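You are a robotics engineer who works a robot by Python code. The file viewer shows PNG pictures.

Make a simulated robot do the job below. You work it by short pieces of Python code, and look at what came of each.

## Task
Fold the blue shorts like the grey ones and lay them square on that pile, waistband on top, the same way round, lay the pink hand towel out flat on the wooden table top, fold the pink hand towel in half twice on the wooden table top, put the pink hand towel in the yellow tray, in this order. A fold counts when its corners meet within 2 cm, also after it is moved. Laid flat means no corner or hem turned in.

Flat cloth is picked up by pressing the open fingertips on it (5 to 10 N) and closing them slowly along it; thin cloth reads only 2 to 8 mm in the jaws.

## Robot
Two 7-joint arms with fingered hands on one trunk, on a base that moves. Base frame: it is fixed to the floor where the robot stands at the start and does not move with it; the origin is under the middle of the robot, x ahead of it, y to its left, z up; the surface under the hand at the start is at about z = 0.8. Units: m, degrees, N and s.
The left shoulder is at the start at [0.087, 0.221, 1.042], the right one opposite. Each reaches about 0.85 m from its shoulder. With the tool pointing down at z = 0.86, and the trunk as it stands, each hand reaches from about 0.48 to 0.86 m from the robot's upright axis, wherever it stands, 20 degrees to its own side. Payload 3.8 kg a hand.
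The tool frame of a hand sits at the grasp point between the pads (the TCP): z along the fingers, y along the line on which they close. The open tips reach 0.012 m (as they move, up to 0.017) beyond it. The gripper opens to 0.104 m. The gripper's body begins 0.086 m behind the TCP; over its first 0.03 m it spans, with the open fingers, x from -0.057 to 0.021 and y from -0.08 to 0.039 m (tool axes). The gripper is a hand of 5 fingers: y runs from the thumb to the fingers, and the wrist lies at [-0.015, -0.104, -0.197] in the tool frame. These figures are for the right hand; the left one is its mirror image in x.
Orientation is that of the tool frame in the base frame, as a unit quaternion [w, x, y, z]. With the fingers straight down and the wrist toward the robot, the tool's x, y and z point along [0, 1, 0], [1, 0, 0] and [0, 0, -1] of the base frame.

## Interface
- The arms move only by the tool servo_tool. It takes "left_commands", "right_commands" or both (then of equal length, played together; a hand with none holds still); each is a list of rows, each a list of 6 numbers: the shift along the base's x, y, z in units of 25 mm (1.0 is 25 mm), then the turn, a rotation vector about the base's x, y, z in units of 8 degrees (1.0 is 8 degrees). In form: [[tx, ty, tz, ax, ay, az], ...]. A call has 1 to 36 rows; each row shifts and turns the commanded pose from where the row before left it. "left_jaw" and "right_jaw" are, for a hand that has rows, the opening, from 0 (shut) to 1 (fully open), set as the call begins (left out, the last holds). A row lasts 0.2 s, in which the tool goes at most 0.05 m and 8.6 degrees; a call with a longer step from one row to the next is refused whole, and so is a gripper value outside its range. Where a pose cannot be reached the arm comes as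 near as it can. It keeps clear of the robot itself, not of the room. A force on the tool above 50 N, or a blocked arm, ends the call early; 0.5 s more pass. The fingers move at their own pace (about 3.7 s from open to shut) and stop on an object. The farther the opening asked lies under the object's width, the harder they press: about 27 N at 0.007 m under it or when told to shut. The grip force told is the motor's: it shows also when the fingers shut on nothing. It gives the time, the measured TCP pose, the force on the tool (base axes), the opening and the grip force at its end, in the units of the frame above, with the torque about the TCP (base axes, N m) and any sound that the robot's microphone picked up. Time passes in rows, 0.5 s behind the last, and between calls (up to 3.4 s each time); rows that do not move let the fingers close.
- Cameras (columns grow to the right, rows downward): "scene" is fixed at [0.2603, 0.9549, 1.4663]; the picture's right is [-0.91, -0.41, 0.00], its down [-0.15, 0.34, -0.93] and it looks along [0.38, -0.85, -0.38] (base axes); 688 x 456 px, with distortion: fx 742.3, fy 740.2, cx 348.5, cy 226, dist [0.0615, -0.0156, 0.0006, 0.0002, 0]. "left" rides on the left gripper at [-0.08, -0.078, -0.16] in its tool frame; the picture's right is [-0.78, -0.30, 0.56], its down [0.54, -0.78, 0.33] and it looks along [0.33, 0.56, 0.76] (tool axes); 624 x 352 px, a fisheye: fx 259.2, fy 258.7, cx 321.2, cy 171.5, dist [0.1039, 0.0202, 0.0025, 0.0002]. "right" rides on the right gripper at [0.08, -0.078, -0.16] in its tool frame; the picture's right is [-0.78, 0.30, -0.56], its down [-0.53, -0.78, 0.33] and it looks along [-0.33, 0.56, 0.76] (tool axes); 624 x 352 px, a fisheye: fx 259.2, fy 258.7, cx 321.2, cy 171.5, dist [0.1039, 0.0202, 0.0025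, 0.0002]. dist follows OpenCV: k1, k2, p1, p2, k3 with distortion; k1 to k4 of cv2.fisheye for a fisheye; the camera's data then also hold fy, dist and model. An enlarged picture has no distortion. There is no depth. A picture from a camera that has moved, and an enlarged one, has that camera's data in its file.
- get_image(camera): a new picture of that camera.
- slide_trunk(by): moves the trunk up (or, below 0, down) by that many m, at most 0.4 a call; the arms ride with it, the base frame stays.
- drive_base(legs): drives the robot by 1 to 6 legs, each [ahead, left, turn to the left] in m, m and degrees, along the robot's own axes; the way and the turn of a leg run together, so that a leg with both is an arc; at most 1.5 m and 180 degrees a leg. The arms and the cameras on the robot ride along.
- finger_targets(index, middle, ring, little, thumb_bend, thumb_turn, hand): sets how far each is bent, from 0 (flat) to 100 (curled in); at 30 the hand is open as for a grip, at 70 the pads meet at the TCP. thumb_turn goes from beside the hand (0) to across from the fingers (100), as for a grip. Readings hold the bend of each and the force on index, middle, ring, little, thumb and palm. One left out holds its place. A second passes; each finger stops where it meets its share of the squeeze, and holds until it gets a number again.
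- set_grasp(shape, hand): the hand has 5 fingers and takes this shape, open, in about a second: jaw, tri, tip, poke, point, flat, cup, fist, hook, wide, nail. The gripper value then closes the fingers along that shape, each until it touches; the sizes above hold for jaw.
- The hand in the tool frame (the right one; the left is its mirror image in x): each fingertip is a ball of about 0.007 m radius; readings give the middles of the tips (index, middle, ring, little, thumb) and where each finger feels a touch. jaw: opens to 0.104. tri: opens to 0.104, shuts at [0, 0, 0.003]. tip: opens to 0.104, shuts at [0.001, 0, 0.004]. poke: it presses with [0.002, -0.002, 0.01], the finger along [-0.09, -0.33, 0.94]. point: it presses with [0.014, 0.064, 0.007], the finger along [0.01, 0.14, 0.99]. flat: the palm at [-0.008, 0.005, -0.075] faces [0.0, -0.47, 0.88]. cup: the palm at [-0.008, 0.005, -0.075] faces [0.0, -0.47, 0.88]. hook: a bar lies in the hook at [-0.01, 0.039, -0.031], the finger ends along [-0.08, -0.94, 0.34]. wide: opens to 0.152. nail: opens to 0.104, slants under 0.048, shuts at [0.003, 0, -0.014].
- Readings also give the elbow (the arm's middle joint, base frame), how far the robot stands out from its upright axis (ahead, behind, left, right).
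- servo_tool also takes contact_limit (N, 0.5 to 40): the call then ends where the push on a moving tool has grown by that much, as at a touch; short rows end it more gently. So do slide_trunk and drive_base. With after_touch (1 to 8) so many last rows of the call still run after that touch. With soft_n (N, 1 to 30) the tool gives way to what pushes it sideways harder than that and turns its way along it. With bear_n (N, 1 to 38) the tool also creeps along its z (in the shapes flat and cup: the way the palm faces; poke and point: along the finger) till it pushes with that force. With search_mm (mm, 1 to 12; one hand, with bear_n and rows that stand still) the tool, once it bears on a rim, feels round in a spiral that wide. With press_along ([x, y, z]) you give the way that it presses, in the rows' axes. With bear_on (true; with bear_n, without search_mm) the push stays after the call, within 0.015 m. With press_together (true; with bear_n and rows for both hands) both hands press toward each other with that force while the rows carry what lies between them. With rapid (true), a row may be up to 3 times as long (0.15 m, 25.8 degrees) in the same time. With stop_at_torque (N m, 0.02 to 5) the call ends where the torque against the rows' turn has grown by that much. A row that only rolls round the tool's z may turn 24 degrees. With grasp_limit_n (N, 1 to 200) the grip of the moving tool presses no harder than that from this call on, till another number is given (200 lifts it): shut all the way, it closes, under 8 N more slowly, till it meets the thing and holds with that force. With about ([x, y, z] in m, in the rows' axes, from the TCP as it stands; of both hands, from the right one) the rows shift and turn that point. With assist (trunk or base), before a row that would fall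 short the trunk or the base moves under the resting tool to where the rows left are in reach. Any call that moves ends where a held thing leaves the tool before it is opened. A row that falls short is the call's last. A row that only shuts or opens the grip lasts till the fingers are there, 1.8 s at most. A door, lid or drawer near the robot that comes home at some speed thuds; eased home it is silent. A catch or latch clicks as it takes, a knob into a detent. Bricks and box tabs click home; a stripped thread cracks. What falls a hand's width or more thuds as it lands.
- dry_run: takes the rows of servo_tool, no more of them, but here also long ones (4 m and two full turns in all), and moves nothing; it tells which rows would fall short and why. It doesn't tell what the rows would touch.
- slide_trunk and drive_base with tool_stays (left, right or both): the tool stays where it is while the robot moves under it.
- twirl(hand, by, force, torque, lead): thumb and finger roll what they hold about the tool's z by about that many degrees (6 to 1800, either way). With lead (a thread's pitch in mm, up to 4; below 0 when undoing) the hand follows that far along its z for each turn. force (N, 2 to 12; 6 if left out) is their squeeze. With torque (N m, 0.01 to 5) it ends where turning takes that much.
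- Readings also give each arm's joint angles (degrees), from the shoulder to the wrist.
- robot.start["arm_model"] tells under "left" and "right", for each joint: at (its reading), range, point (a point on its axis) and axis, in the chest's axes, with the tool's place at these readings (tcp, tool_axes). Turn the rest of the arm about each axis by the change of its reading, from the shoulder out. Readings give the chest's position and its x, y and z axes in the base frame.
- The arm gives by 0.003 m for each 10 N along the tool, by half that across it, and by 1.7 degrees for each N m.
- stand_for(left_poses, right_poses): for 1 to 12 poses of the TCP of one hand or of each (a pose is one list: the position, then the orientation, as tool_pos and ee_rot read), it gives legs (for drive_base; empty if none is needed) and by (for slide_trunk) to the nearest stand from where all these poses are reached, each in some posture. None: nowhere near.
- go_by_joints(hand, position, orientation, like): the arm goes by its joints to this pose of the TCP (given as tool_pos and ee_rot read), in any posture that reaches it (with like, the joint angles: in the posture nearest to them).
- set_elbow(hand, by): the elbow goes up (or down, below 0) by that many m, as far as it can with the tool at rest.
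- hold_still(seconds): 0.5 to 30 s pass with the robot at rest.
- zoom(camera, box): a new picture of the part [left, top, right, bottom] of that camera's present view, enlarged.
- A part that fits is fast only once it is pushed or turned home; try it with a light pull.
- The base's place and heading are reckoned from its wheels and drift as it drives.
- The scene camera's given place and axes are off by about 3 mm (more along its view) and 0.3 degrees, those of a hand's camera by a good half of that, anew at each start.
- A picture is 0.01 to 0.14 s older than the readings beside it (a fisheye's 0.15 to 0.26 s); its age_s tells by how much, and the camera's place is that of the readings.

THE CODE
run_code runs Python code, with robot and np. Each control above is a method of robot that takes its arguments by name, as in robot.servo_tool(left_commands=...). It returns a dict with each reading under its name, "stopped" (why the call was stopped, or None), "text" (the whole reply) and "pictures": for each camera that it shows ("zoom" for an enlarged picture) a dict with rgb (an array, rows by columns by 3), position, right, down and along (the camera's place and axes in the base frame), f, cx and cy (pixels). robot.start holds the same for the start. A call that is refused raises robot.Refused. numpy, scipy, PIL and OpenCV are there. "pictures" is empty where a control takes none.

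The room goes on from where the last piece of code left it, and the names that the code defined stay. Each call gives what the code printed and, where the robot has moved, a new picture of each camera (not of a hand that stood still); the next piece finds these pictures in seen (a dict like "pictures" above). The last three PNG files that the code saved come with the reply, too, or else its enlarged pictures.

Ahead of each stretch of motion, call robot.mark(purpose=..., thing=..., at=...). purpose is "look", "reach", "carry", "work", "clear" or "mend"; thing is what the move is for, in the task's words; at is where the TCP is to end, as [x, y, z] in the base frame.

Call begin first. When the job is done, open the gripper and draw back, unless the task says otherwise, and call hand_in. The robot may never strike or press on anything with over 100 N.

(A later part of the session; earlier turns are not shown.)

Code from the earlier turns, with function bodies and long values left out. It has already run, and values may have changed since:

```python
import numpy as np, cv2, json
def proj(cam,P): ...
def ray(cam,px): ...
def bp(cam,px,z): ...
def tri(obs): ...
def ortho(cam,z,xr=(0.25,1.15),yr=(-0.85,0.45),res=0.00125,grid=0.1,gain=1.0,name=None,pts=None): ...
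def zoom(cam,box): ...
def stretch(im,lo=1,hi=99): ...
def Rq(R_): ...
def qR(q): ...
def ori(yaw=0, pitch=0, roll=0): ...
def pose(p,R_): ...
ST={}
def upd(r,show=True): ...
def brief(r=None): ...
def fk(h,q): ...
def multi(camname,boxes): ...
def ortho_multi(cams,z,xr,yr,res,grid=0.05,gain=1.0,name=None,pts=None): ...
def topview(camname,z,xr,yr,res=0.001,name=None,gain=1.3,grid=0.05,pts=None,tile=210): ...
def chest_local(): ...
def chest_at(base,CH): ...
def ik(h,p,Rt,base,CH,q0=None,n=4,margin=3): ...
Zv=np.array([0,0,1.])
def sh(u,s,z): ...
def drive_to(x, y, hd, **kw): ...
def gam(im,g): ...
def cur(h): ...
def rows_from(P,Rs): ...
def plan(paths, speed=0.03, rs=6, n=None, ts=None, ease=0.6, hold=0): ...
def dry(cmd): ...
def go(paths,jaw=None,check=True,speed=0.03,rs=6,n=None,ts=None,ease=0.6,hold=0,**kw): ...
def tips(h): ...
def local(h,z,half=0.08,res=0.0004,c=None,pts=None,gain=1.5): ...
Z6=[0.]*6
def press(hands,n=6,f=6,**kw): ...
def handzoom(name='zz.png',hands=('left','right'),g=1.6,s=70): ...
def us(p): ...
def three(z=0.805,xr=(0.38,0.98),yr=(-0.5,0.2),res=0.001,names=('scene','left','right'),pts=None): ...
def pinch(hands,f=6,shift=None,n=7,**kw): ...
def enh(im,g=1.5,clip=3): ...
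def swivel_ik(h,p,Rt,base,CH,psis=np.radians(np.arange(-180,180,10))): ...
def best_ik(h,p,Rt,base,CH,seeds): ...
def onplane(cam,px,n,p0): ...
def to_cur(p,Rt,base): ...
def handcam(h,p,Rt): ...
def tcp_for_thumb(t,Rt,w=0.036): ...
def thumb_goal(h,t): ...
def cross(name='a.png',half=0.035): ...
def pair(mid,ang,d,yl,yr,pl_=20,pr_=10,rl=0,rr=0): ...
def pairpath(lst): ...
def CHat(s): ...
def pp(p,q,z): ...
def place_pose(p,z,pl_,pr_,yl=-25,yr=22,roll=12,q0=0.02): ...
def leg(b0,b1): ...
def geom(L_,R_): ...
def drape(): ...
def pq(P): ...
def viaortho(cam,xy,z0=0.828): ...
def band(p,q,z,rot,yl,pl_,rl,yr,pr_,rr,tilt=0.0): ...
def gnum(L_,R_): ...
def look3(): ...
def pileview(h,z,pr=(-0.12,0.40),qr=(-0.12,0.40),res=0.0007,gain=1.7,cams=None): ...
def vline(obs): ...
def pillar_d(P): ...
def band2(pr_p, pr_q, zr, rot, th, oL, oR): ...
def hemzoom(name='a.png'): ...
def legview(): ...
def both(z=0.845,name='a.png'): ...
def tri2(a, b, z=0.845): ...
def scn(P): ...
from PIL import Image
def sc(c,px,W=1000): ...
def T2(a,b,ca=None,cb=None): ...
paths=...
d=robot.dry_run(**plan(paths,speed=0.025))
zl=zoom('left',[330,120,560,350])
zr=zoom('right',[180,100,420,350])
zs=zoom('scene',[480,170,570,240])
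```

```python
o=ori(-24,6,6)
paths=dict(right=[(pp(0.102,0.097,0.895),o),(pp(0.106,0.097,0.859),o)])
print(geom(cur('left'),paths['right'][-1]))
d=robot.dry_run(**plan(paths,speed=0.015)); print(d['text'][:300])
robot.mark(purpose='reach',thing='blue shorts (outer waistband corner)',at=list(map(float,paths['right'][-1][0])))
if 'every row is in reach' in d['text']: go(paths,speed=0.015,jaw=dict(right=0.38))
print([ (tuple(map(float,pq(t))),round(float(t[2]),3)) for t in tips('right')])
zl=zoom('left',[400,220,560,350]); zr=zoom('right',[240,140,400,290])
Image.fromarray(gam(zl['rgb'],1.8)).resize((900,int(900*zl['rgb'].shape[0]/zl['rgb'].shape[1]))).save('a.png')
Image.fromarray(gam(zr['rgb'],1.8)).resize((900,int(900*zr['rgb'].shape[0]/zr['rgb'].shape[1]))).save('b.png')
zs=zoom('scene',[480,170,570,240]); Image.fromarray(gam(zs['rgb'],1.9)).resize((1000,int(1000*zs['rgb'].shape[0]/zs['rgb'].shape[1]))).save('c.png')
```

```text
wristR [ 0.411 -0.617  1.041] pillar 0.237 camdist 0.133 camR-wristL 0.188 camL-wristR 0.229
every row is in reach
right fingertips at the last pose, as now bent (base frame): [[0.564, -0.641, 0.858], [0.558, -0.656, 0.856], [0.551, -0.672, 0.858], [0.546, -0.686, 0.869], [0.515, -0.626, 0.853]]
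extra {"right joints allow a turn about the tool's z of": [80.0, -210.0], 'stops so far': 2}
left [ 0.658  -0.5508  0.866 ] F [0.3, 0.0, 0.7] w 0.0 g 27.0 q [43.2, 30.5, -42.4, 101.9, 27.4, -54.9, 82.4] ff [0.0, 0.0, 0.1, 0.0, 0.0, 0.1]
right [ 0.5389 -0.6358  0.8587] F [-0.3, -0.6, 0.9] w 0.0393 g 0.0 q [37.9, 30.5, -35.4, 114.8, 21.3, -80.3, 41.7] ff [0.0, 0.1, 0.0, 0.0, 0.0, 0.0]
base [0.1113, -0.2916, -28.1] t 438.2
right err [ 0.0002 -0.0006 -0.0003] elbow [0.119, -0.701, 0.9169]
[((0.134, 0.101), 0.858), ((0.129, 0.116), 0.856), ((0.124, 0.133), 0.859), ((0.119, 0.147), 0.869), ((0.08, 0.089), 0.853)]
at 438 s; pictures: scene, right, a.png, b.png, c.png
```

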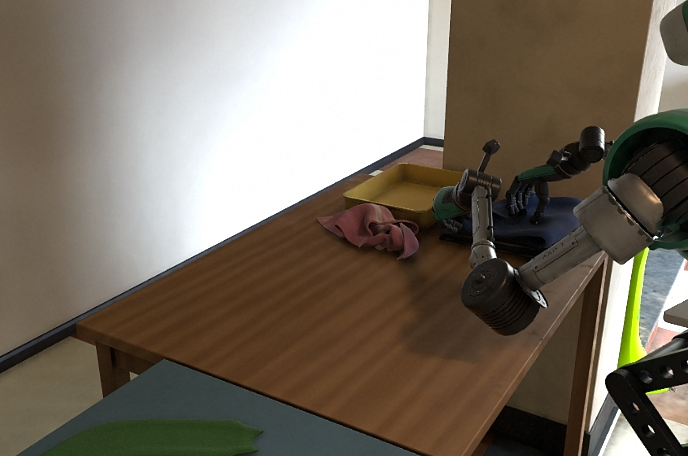

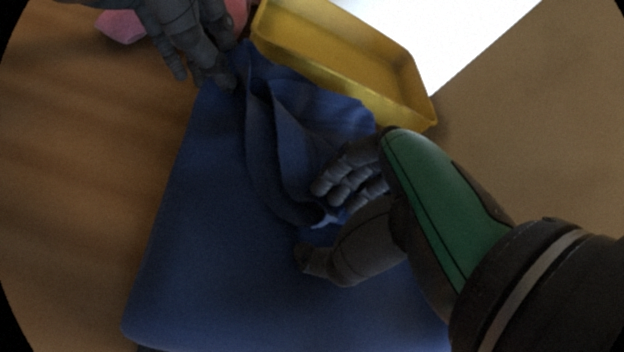

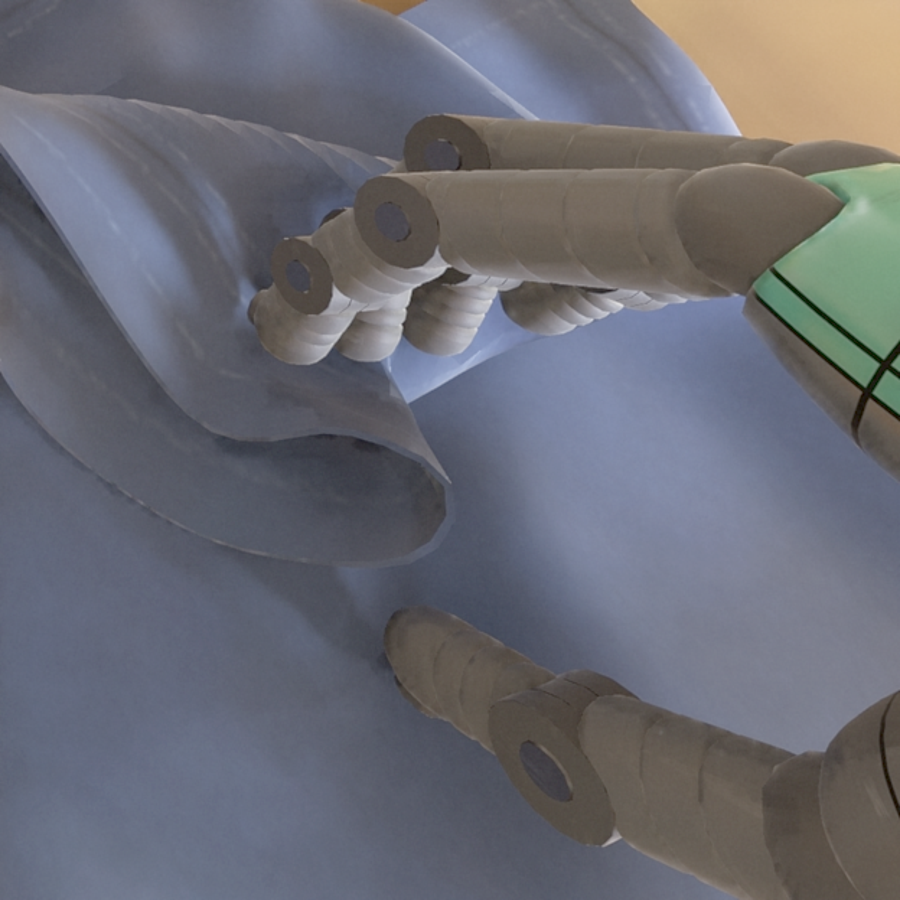

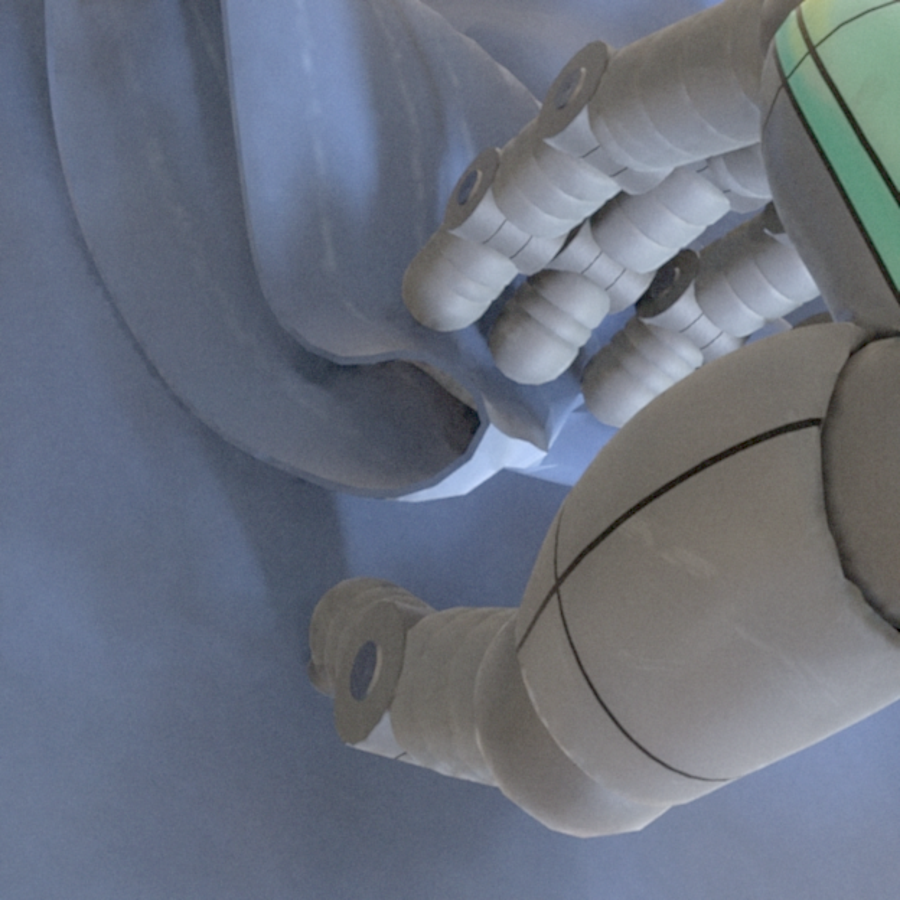

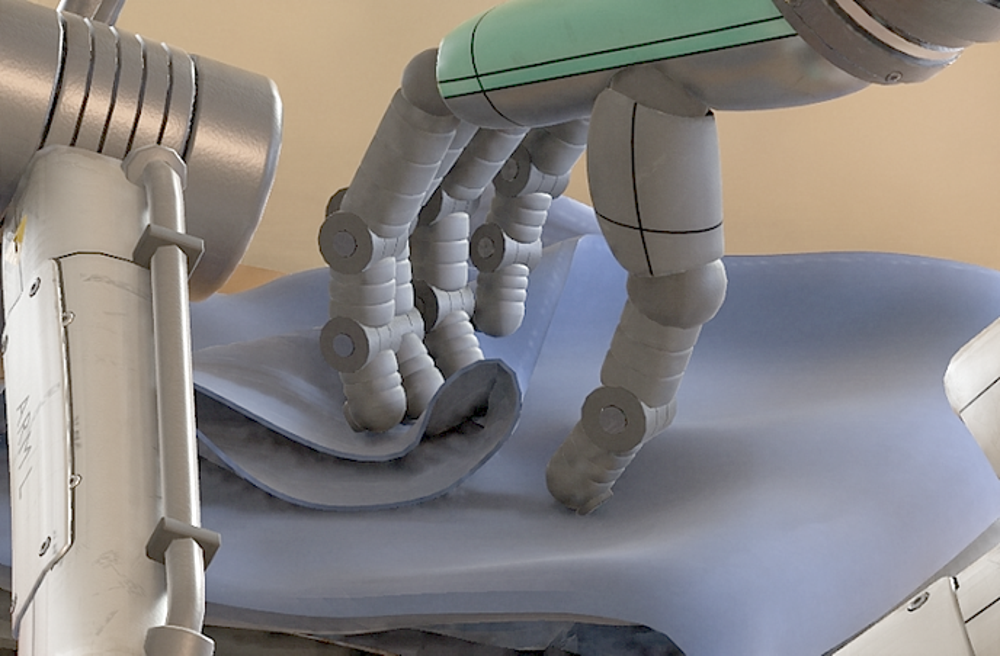

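```python
y=cur('right')[1][:,1].copy(); y[2]=0; y/=np.linalg.norm(y)
rows=[list(map(float,(y*0.005+Zv*0.001)/5/0.025))+[0,0,0]]*5+[Z6]*4
upd(robot.servo_tool(right_commands=rows,right_jaw=0.0))
if ST['right_grasp_force']<20: upd(robot.servo_tool(right_commands=[Z6]*2,right_jaw=0.0))
robot.mark(purpose='work',thing='blue shorts (outer waistband corner)',at=list(map(float,pp(0.14,0.115,0.90))))
go(dict(right=[(pp(0.14,0.115,0.90),ori(-24,4,5))]),speed=0.015)
zl=zoom('left',[330,120,560,350]); zr=zoom('right',[200,100,400,300])
Image.fromarray(gam(zl['rgb'],1.8)).resize((900,int(900*zl['rgb'].shape[0]/zl['rgb'].shape[1]))).save('a.png')
Image.fromarray(gam(zr['rgb'],1.8)).resize((900,int(900*zr['rgb'].shape[0]/zr['rgb'].shape[1]))).save('b.png')
zs=zoom('scene',[470,160,570,240]); Image.fromarray(gam(zs['rgb'],1.9)).resize((1000,int(1000*zs['rgb'].shape[0]/zs['rgb'].shape[1]))).save('c.png')
```

```text
extra {'left_mean force': [0.11, -0.08, 0.49], 'right_mean force': [0.13, -0.31, 0.72], "right joints allow a turn about the tool's z of": [60.0, -210.0], 'stops so far': 2}
left [ 0.658  -0.5509  0.866 ] F [0.1, -0.1, 0.4] w 0.0 g 27.1 q [43.2, 30.5, -42.4, 101.8, 27.4, -54.9, 82.4] ff [0.0, 0.0, 0.0, 0.1, 0.0, 0.1]
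right [ 0.543  -0.6385  0.8601] F [0.1, -0.3, 0.8] w 0.0 g 27.5 q [38.6, 30.1, -35.4, 113.9, 21.5, -80.1, 41.3] ff [0.0, 0.0, 0.0, 0.0, 0.1, 0.1]
base [0.1113, -0.2916, -28.2] t 440.5
extra {"right joints allow a turn about the tool's z of": [50.0, -160.0], 'stops so far': 2}
left [ 0.6581 -0.5508  0.8659] F [0.1, 0.0, 0.5] w 0.0 g 27.0 q [43.2, 30.5, -42.4, 101.9, 27.4, -54.9, 82.4] ff [0.1, 0.0, 0.1, 0.1, 0.0, 0.0]
right [ 0.571  -0.656   0.8994] F [-0.5, 0.1, 0.3] w 0.0 g 26.9 q [47.5, 26.5, -34.4, 107.0, 25.4, -84.8, 37.3] ff [0.0, 0.0, 0.0, 0.0, 0.0, 0.0]
base [0.1113, -0.2916, -28.1] t 442.0
right err [ 0.0003  0.0006 -0.0006] elbow [0.1629, -0.7029, 0.938]
at 442 s; pictures: scene, right, a.png, b.png, c.png
```

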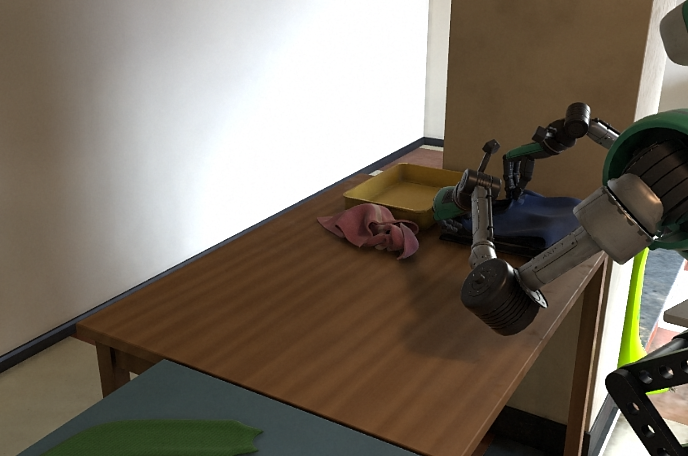

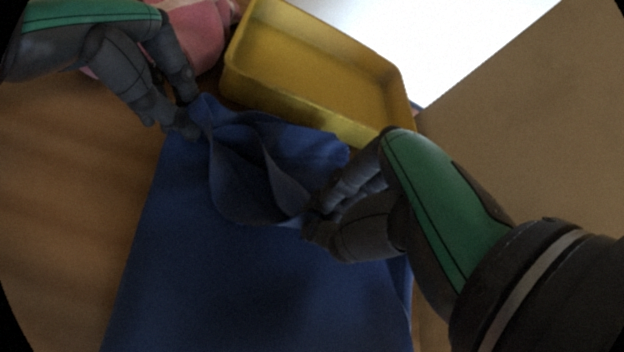

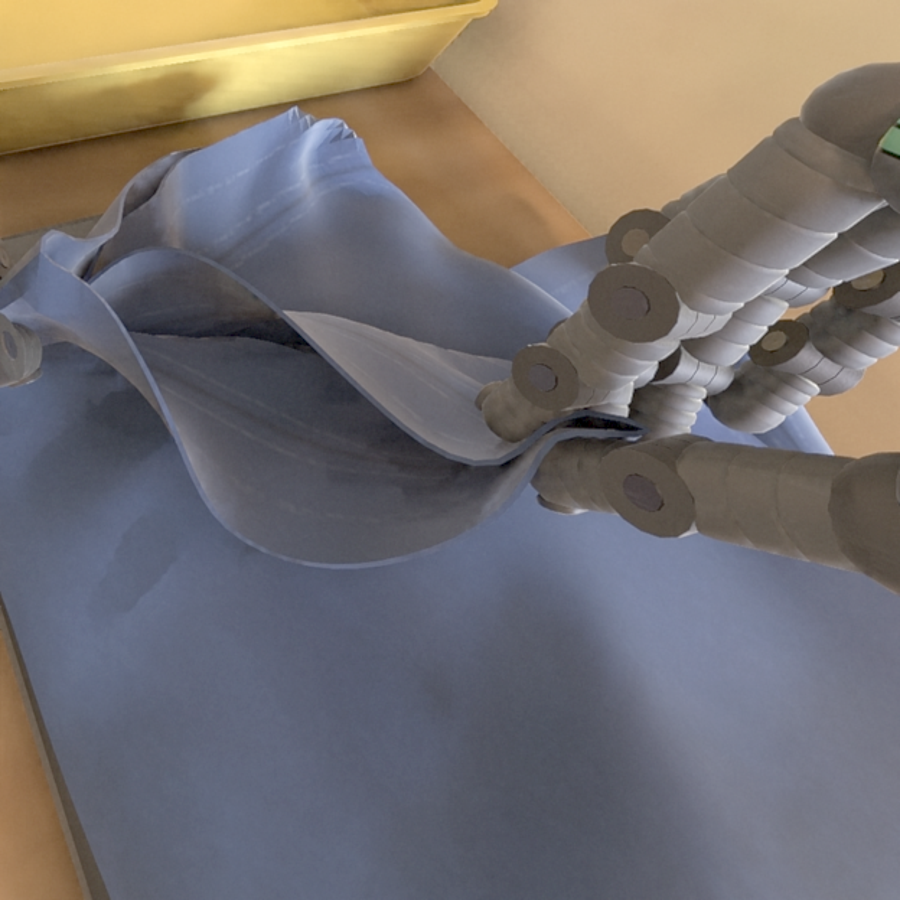

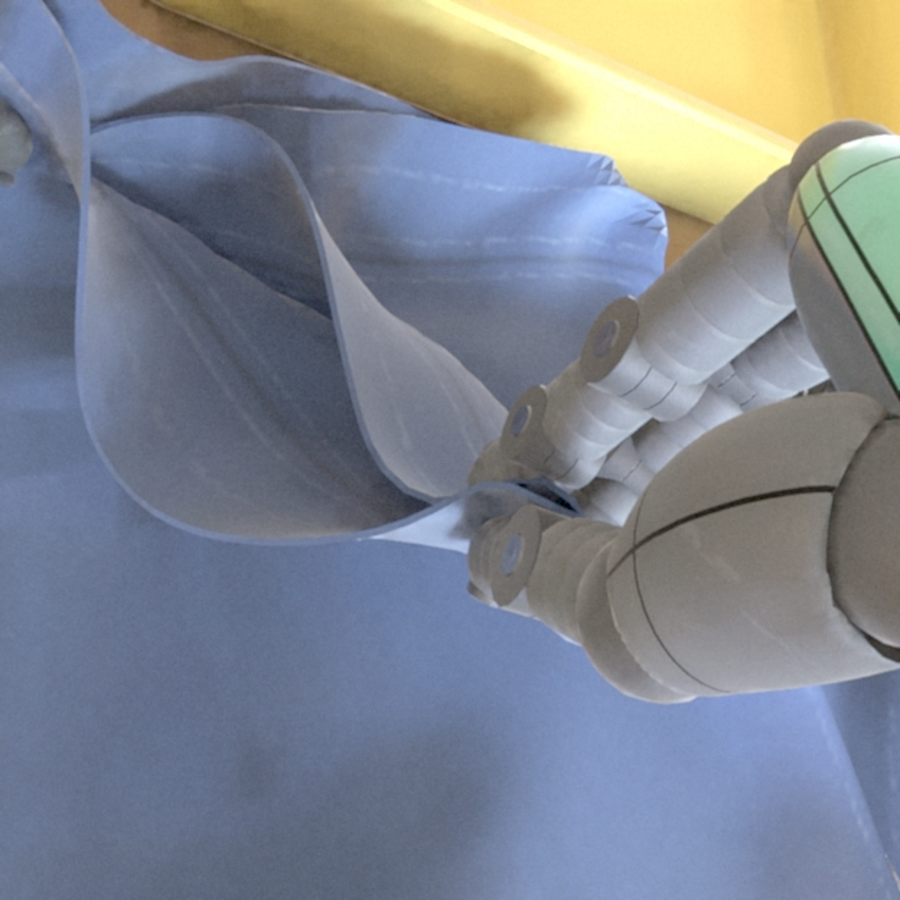

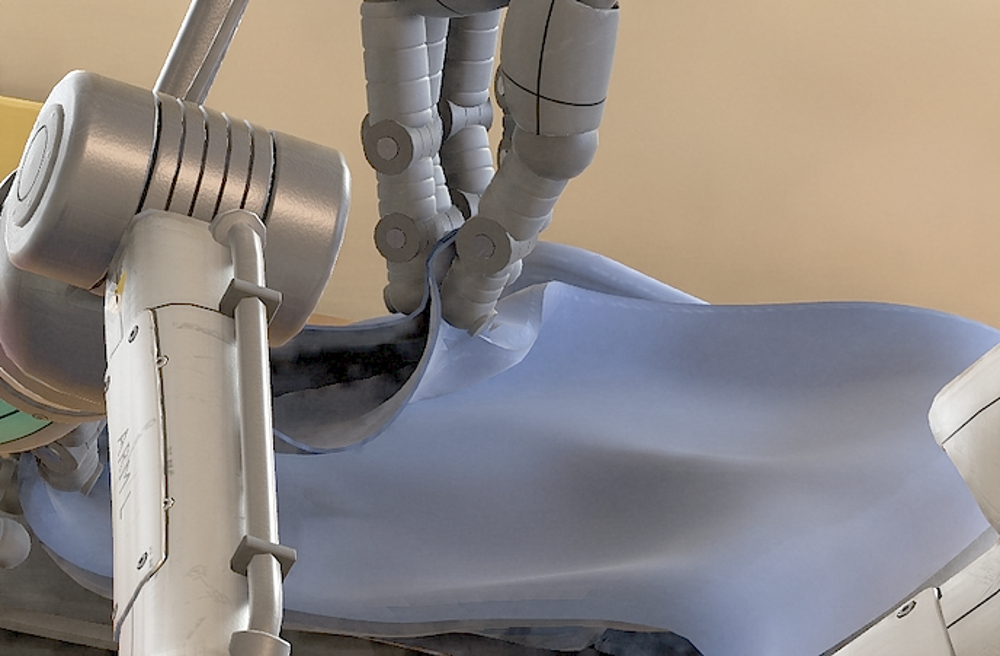

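```python
paths=dict(right=[(pp(0.19,0.148,0.915),ori(-26,2,4)),(pp(0.235,0.158,0.892),ori(-28,-1,3)),(pp(0.252,0.158,0.872),ori(-28,-3,3))])
print(geom(cur('left'),paths['right'][-1]))
d=robot.dry_run(**plan(paths,speed=0.014)); print(d['text'][:300])
robot.mark(purpose='carry',thing='blue shorts (outer waistband corner)',at=list(map(float,paths['right'][-1][0])))
if 'every row is in reach' in d['text']: go(paths,speed=0.014)
zl=zoom('left',[300,120,520,290]); zr=zoom('right',[130,60,400,320])
Image.fromarray(gam(zl['rgb'],1.8)).resize((1000,int(1000*zl['rgb'].shape[0]/zl['rgb'].shape[1]))).save('a.png')
Image.fromarray(gam(zr['rgb'],1.8)).resize((1000,int(1000*zr['rgb'].shape[0]/zr['rgb'].shape[1]))).save('b.png')
both(0.848,'c.png')
```

```text
wristR [ 0.583 -0.689  1.073] pillar 0.189 camdist 0.142 camR-wristL 0.241 camL-wristR 0.209
every row is in reach
right fingertips at the last pose, as now bent (base frame): [[0.684, -0.707, 0.868], [0.672, -0.722, 0.867], [0.664, -0.735, 0.871], [0.66, -0.75, 0.882], [0.669, -0.706, 0.869]]
extra {"right joints allow a turn about the tool's z of": [60.0, -60.0], 'stops so far': 2}
left [ 0.658  -0.5508  0.866 ] F [0.1, 0.0, 0.6] w 0.0 g 26.5 q [43.2, 30.5, -42.4, 101.8, 27.4, -54.9, 82.4] ff [0.1, 0.0, 0.1, 0.1, 0.1, 0.1]
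right [ 0.6775 -0.7107  0.8719] F [-0.9, 0.2, 0.0] w 0.0 g 27.0 q [66.5, 10.7, -37.4, 62.8, 24.8, -76.0, 28.4] ff [0.1, 0.0, 0.1, 0.0, 0.0, 0.0]
base [0.1113, -0.2916, -28.1] t 444.9
right err [-0.0002 -0.     -0.0001] elbow [0.262, -0.6682, 0.9969]
at 445 s; pictures: scene, right, a.png, b.png, c.png
```

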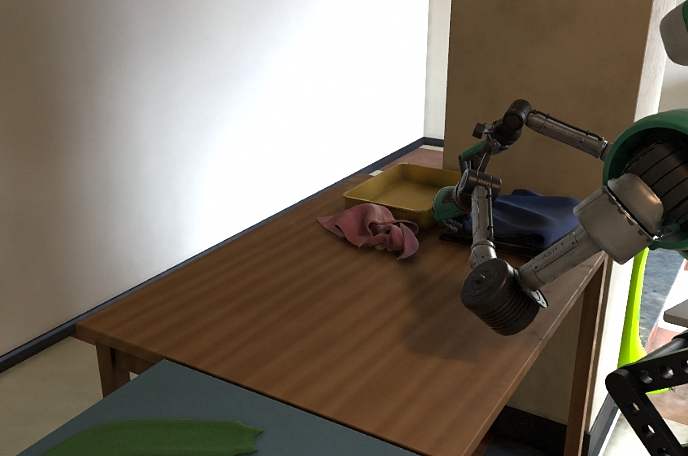

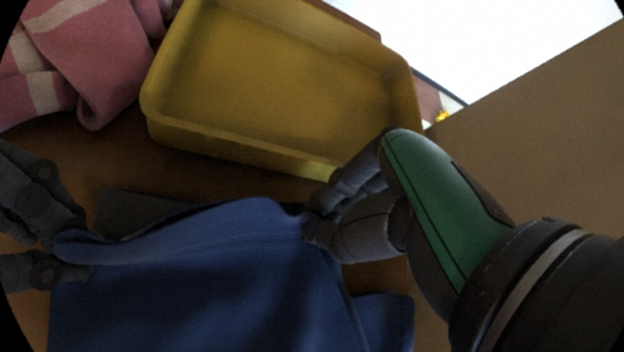

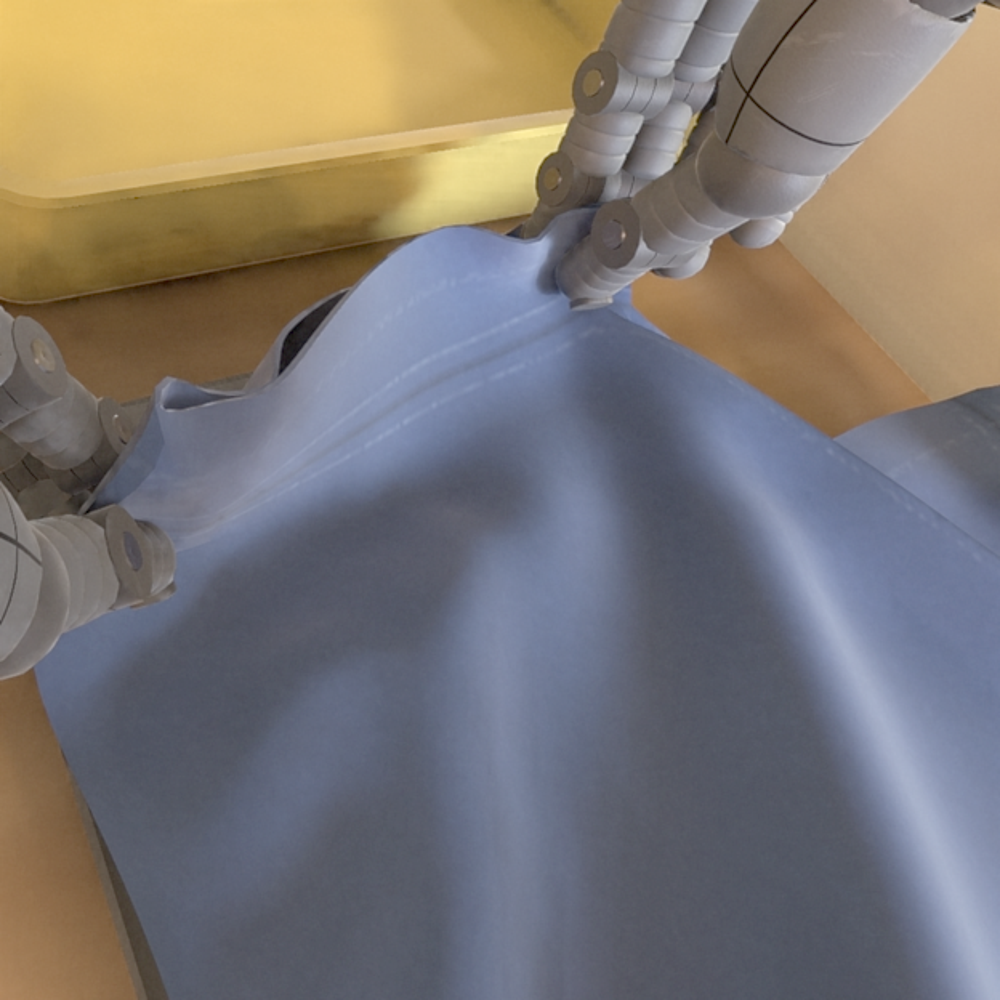

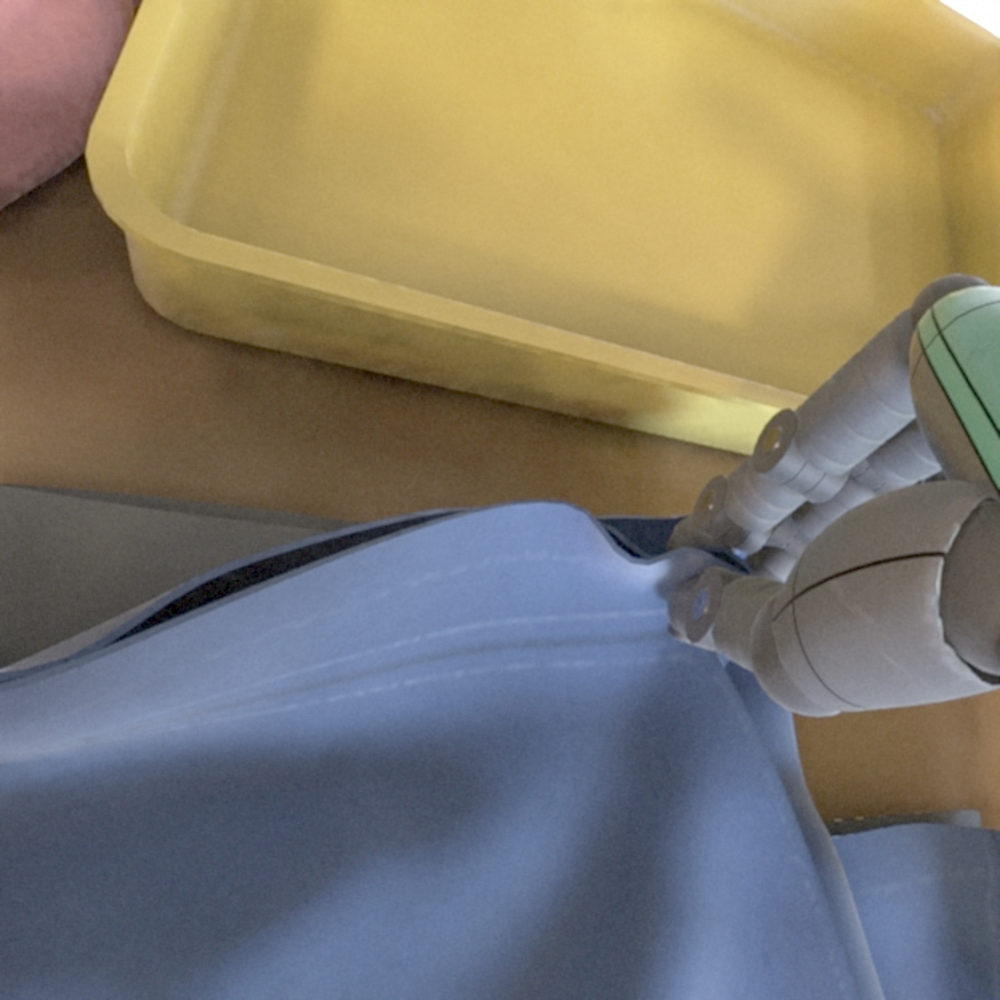

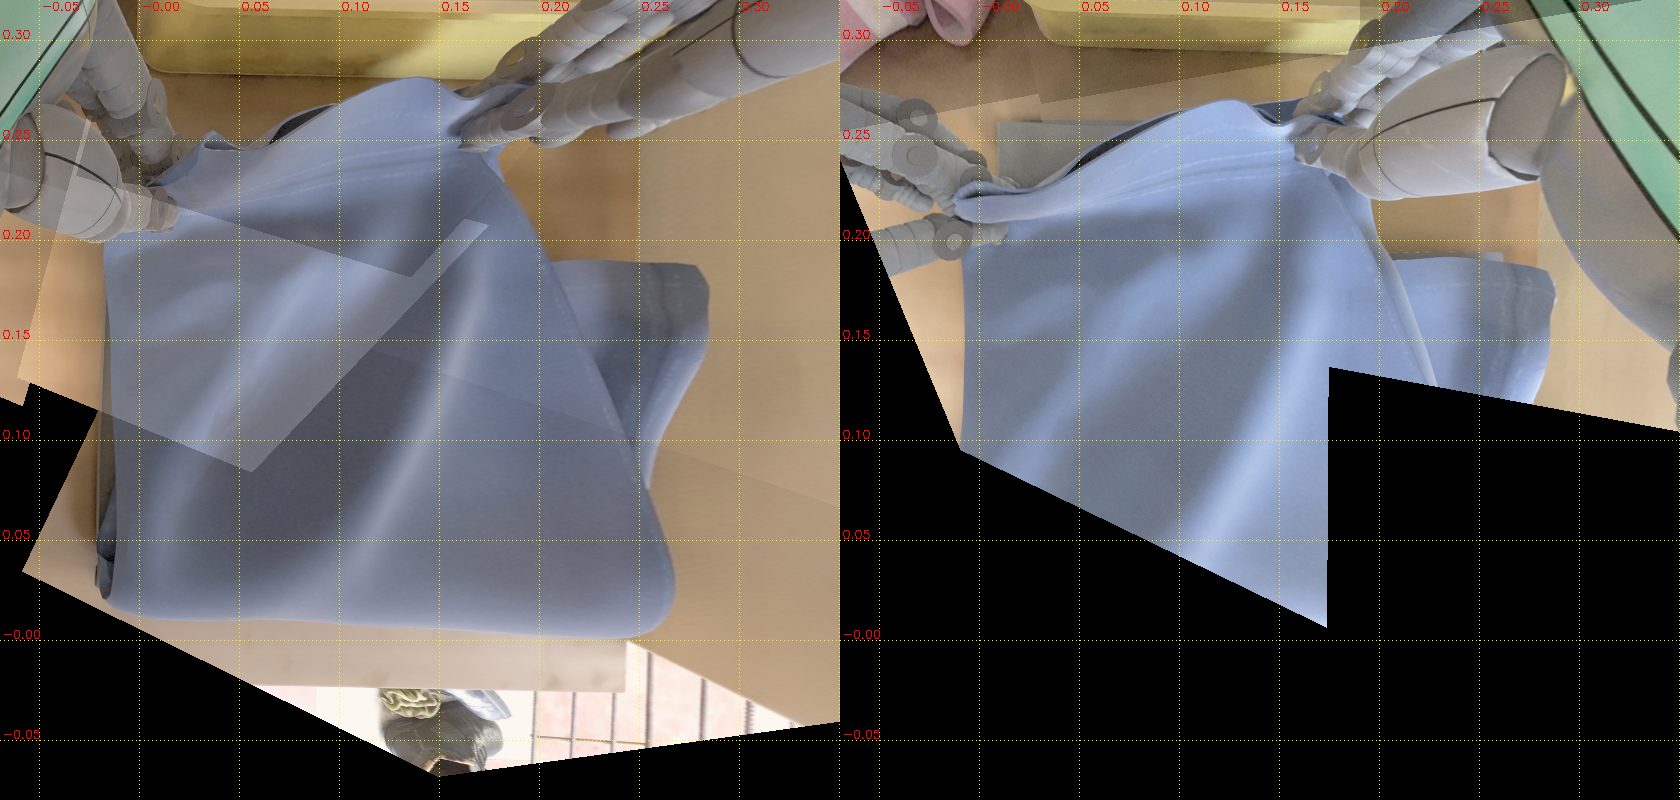

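```python
paths=dict(left=[(pp(0.217,0.001,0.864),ori(-10,-2,-45))],right=[(pp(0.253,0.163,0.859),ori(-28,-3,3))])
robot.mark(purpose='carry',thing='blue shorts (waistband)',at=list(map(float,paths['right'][-1][0])))
go(paths,n=6,jaw=dict(left=0.25),hold=1)
paths=dict(left=[(pp(0.222,-0.02,0.885),ori(-10,-2,-42)),(pp(0.21,-0.035,0.935),ori(-10,0,-30))])
d=robot.dry_run(**plan(paths,speed=0.02)); print(d['text'][:300])
robot.mark(purpose='clear',thing='blue shorts (waistband)',at=list(map(float,paths['left'][-1][0])))
if 'every row is in reach' in d['text']: go(paths,speed=0.02)
zl=zoom('left',[280,140,520,330]); zr=zoom('right',[30,100,400,320])
Image.fromarray(gam(zl['rgb'],1.8)).resize((1000,int(1000*zl['rgb'].shape[0]/zl['rgb'].shape[1]))).save('a.png')
zs=zoom('scene',[420,170,580,270]); Image.fromarray(gam(zs['rgb'],1.9)).resize((1000,int(1000*zs['rgb'].shape[0]/zs['rgb'].shape[1]))).save('b.png')
both(0.845,'c.png')
```

```text
extra {"left joints allow a turn about the tool's z of": [40.0, -150.0], "right joints allow a turn about the tool's z of": [50.0, -50.0], 'stops so far': 2}
left [ 0.6584 -0.5506  0.8638] F [0.0, -0.2, 0.7] w 0.027 g 0.1 q [43.1, 30.5, -42.4, 101.6, 27.3, -54.6, 82.3] ff [0.1, 0.0, 0.0, 0.0, 0.0, 0.1]
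right [ 0.6781 -0.7153  0.8602] F [-0.8, 0.4, 0.8] w 0.0 g 27.0 q [66.2, 10.6, -37.2, 60.8, 25.1, -74.2, 27.5] ff [0.1, 0.0, 0.1, 0.0, 0.0, 0.1]
base [0.1113, -0.2916, -28.1] t 446.4
left err [-0.0004  0.0003 -0.0002] elbow [0.468, -0.086, 0.9278]
right err [-0.0001  0.0004  0.0012] elbow [0.262, -0.667, 0.9949]
every row is in reach
left fingertips at the last pose, as now bent (base frame): [[0.674, -0.525, 0.934], [0.677, -0.511, 0.926], [0.68, -0.495, 0.921], [0.686, -0.476, 0.923], [0.635, -0.512, 0.932]]
extra {"left joints allow a turn about the tool's z of": [220.0, -110.0], 'stops so far': 2}
left [ 0.6556 -0.5141  0.9352] F [-0.2, -0.1, 0.4] w 0.027 g 0.1 q [54.4, 33.7, -43.5, 109.6, 31.7, -77.2, 79.1] ff [0.0, 0.0, 0.0, 0.0, 0.0, 0.0]
right [ 0.6781 -0.7154  0.8597] F [-0.6, 0.4, 0.8] w 0.0 g 27.1 q [66.1, 10.5, -37.2, 60.7, 25.0, -74.1, 27.5] ff [0.1, 0.0, 0.1, 0.1, 0.0, 0.0]
base [0.1113, -0.2916, -28.1] t 448.0
left err [0.0001 0.0003 0.0002] elbow [0.503, -0.0889, 0.9701]
at 448 s; pictures: scene, right, left, a.png, b.png, c.png
```

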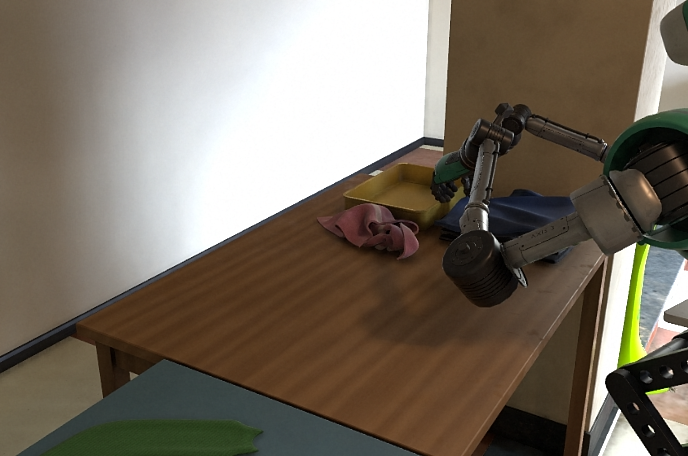

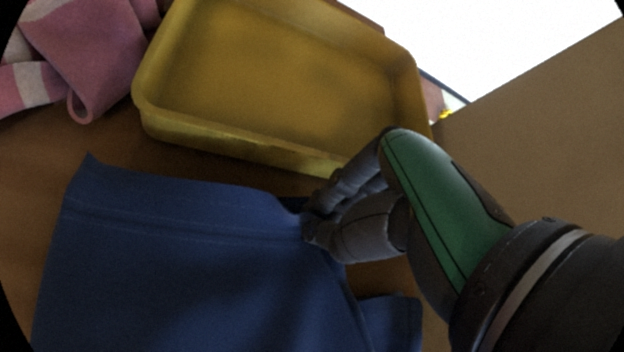

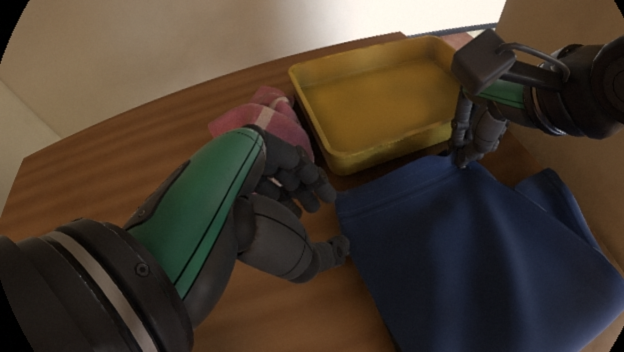

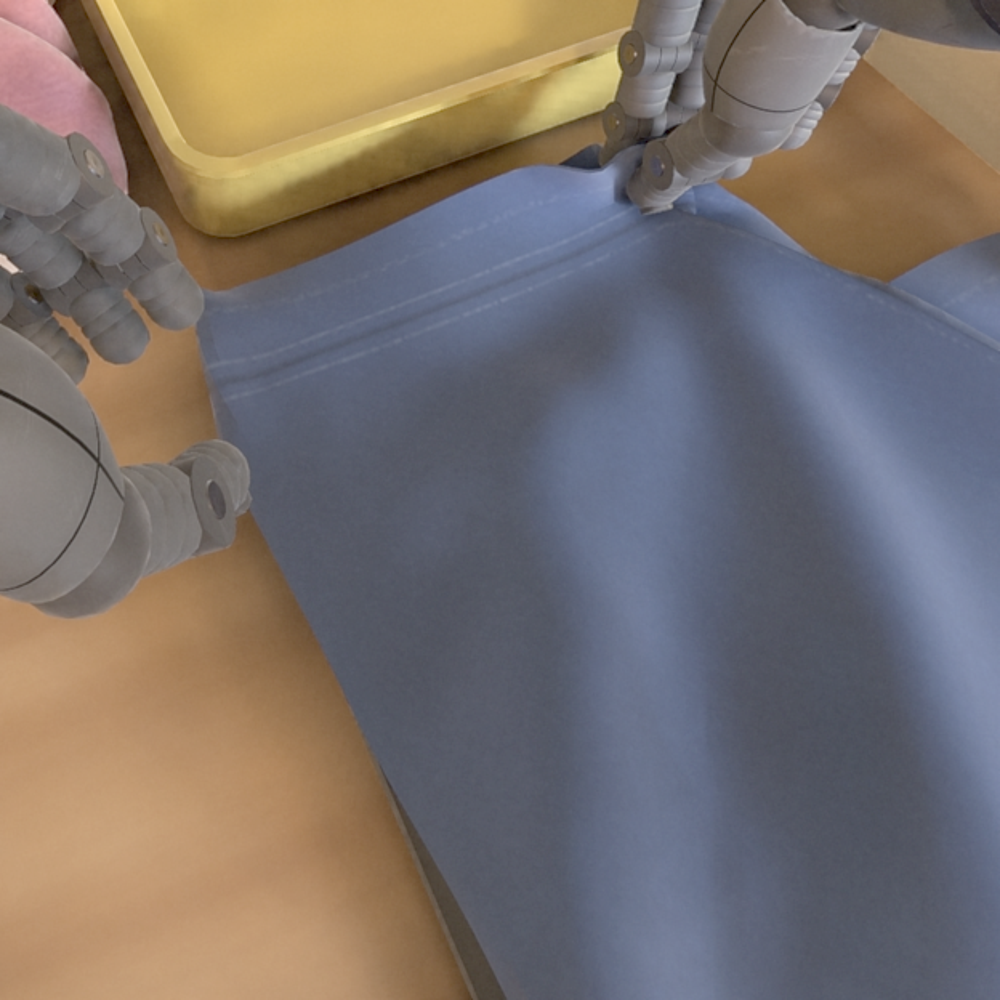

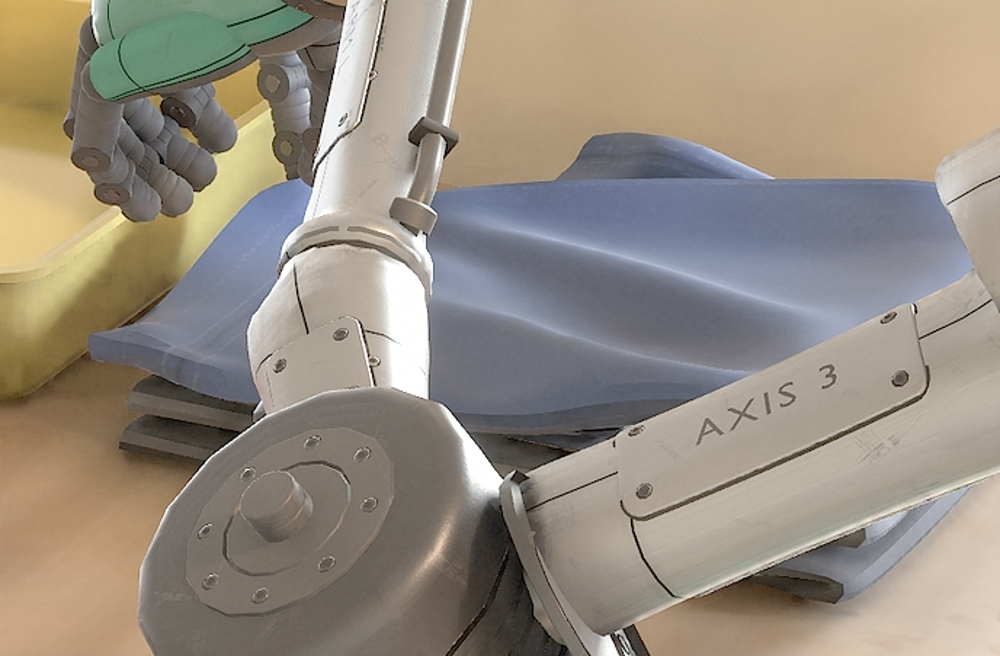

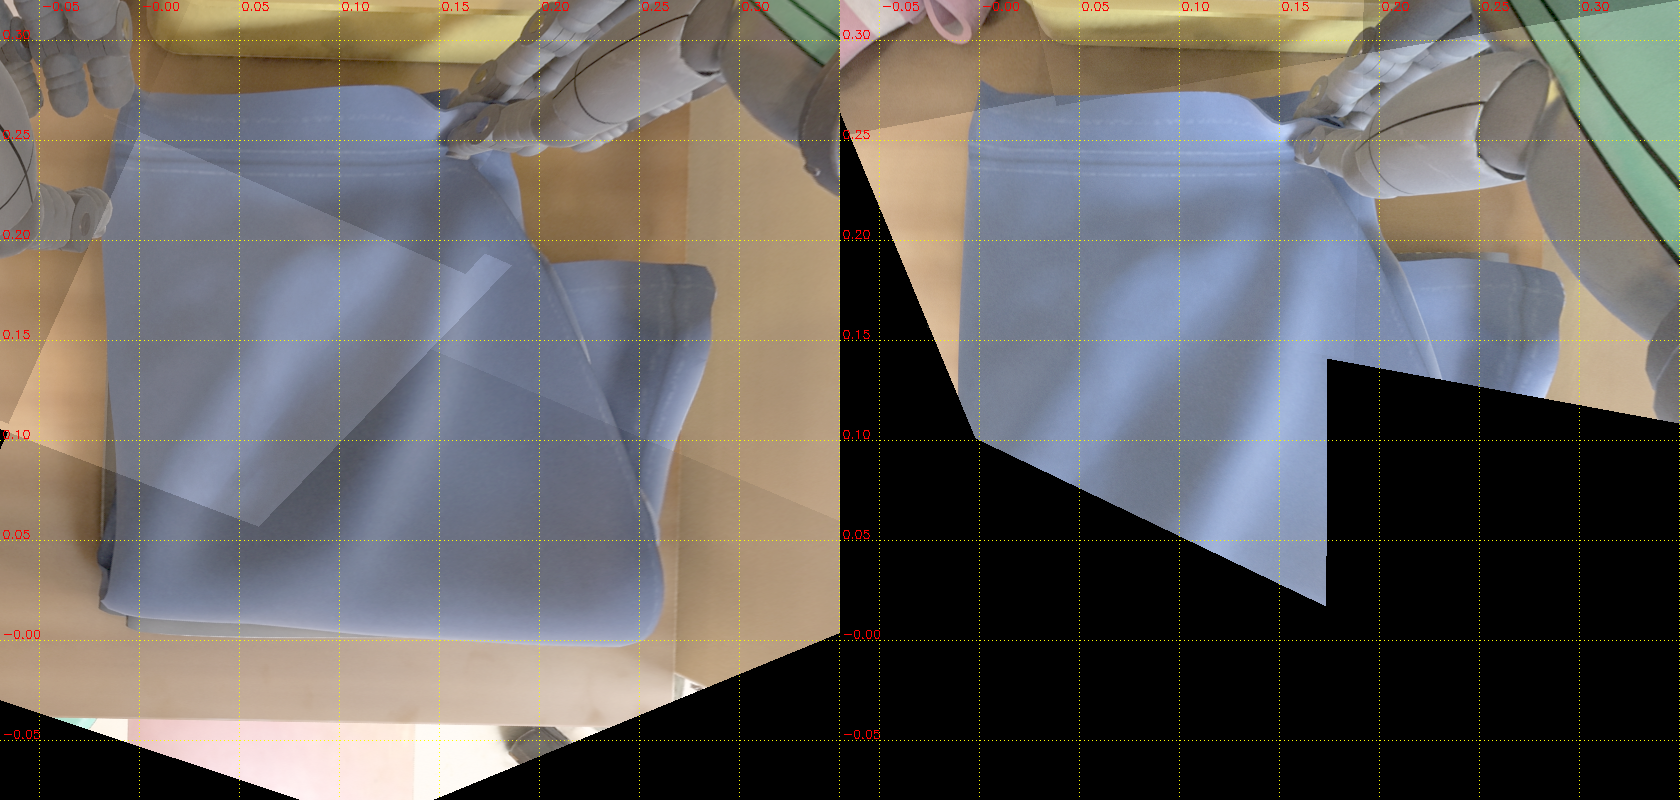

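```python
robot.mark(purpose='clear',thing='blue shorts (outer waistband corner)',at=list(map(float,pp(0.235,0.17,0.93))))
go(dict(right=[(pp(0.254,0.165,0.86),ori(-28,-3,3))]),jaw=dict(right=0.22),n=4,hold=1)
paths=dict(right=[(pp(0.262,0.176,0.878),ori(-28,-2,3)),(pp(0.245,0.19,0.93),ori(-24,3,3))])
d=robot.dry_run(**plan(paths,speed=0.02)); print(d['text'][:300])
if 'every row is in reach' in d['text']: go(paths,speed=0.02)
zl=zoom('left',[410,130,520,210]); zr=zoom('right',[230,170,350,290])
Image.fromarray(gam(zl['rgb'],1.8)).resize((900,int(900*zl['rgb'].shape[0]/zl['rgb'].shape[1]))).save('a.png')
Image.fromarray(gam(zr['rgb'],1.8)).resize((900,int(900*zr['rgb'].shape[0]/zr['rgb'].shape[1]))).save('b.png')
both(0.845,'c.png')
```

```text
extra {"right joints allow a turn about the tool's z of": [50.0, -50.0], 'stops so far': 2}
left [ 0.656  -0.5141  0.9348] F [-0.1, -0.1, 0.4] w 0.027 g 0.1 q [54.4, 33.7, -43.4, 109.5, 31.8, -77.1, 79.1] ff [0.0, 0.0, 0.1, 0.0, 0.0, 0.0]
right [ 0.6797 -0.7185  0.8599] F [-0.3, -0.3, 0.3] w 0.0219 g 0.1 q [66.6, 10.4, -37.1, 59.7, 25.2, -73.7, 27.0] ff [0.0, 0.0, 0.0, 0.1, 0.1, 0.0]
base [0.1113, -0.2916, -28.1] t 449.1
right err [ 0.0007 -0.0007 -0.0001] elbow [0.2632, -0.666, 0.9971]
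every row is in reach
right fingertips at the last pose, as now bent (base frame): [[0.687, -0.744, 0.927], [0.68, -0.759, 0.926], [0.674, -0.774, 0.93], [0.668, -0.79, 0.941], [0.649, -0.734, 0.926]]
extra {"right joints allow a turn about the tool's z of": [70.0, -60.0], 'stops so far': 2}
left [ 0.656  -0.5141  0.9348] F [-0.2, -0.1, 0.2] w 0.027 g 0.1 q [54.4, 33.7, -43.4, 109.5, 31.8, -77.1, 79.1] ff [0.1, 0.0, 0.1, 0.1, 0.1, 0.0]
right [ 0.6672 -0.7413  0.9301] F [0.1, -0.2, 0.0] w 0.0219 g 0.1 q [67.2, 17.3, -35.1, 71.5, 29.4, -76.1, 23.2] ff [0.0, 0.1, 0.0, 0.0, 0.1, 0.1]
base [0.1113, -0.2916, -28.1] t 450.9
right err [-0.0003  0.0005  0.0001] elbow [0.2431, -0.6959, 1.0041]
at 451 s; pictures: scene, right, a.png, b.png, c.png
```

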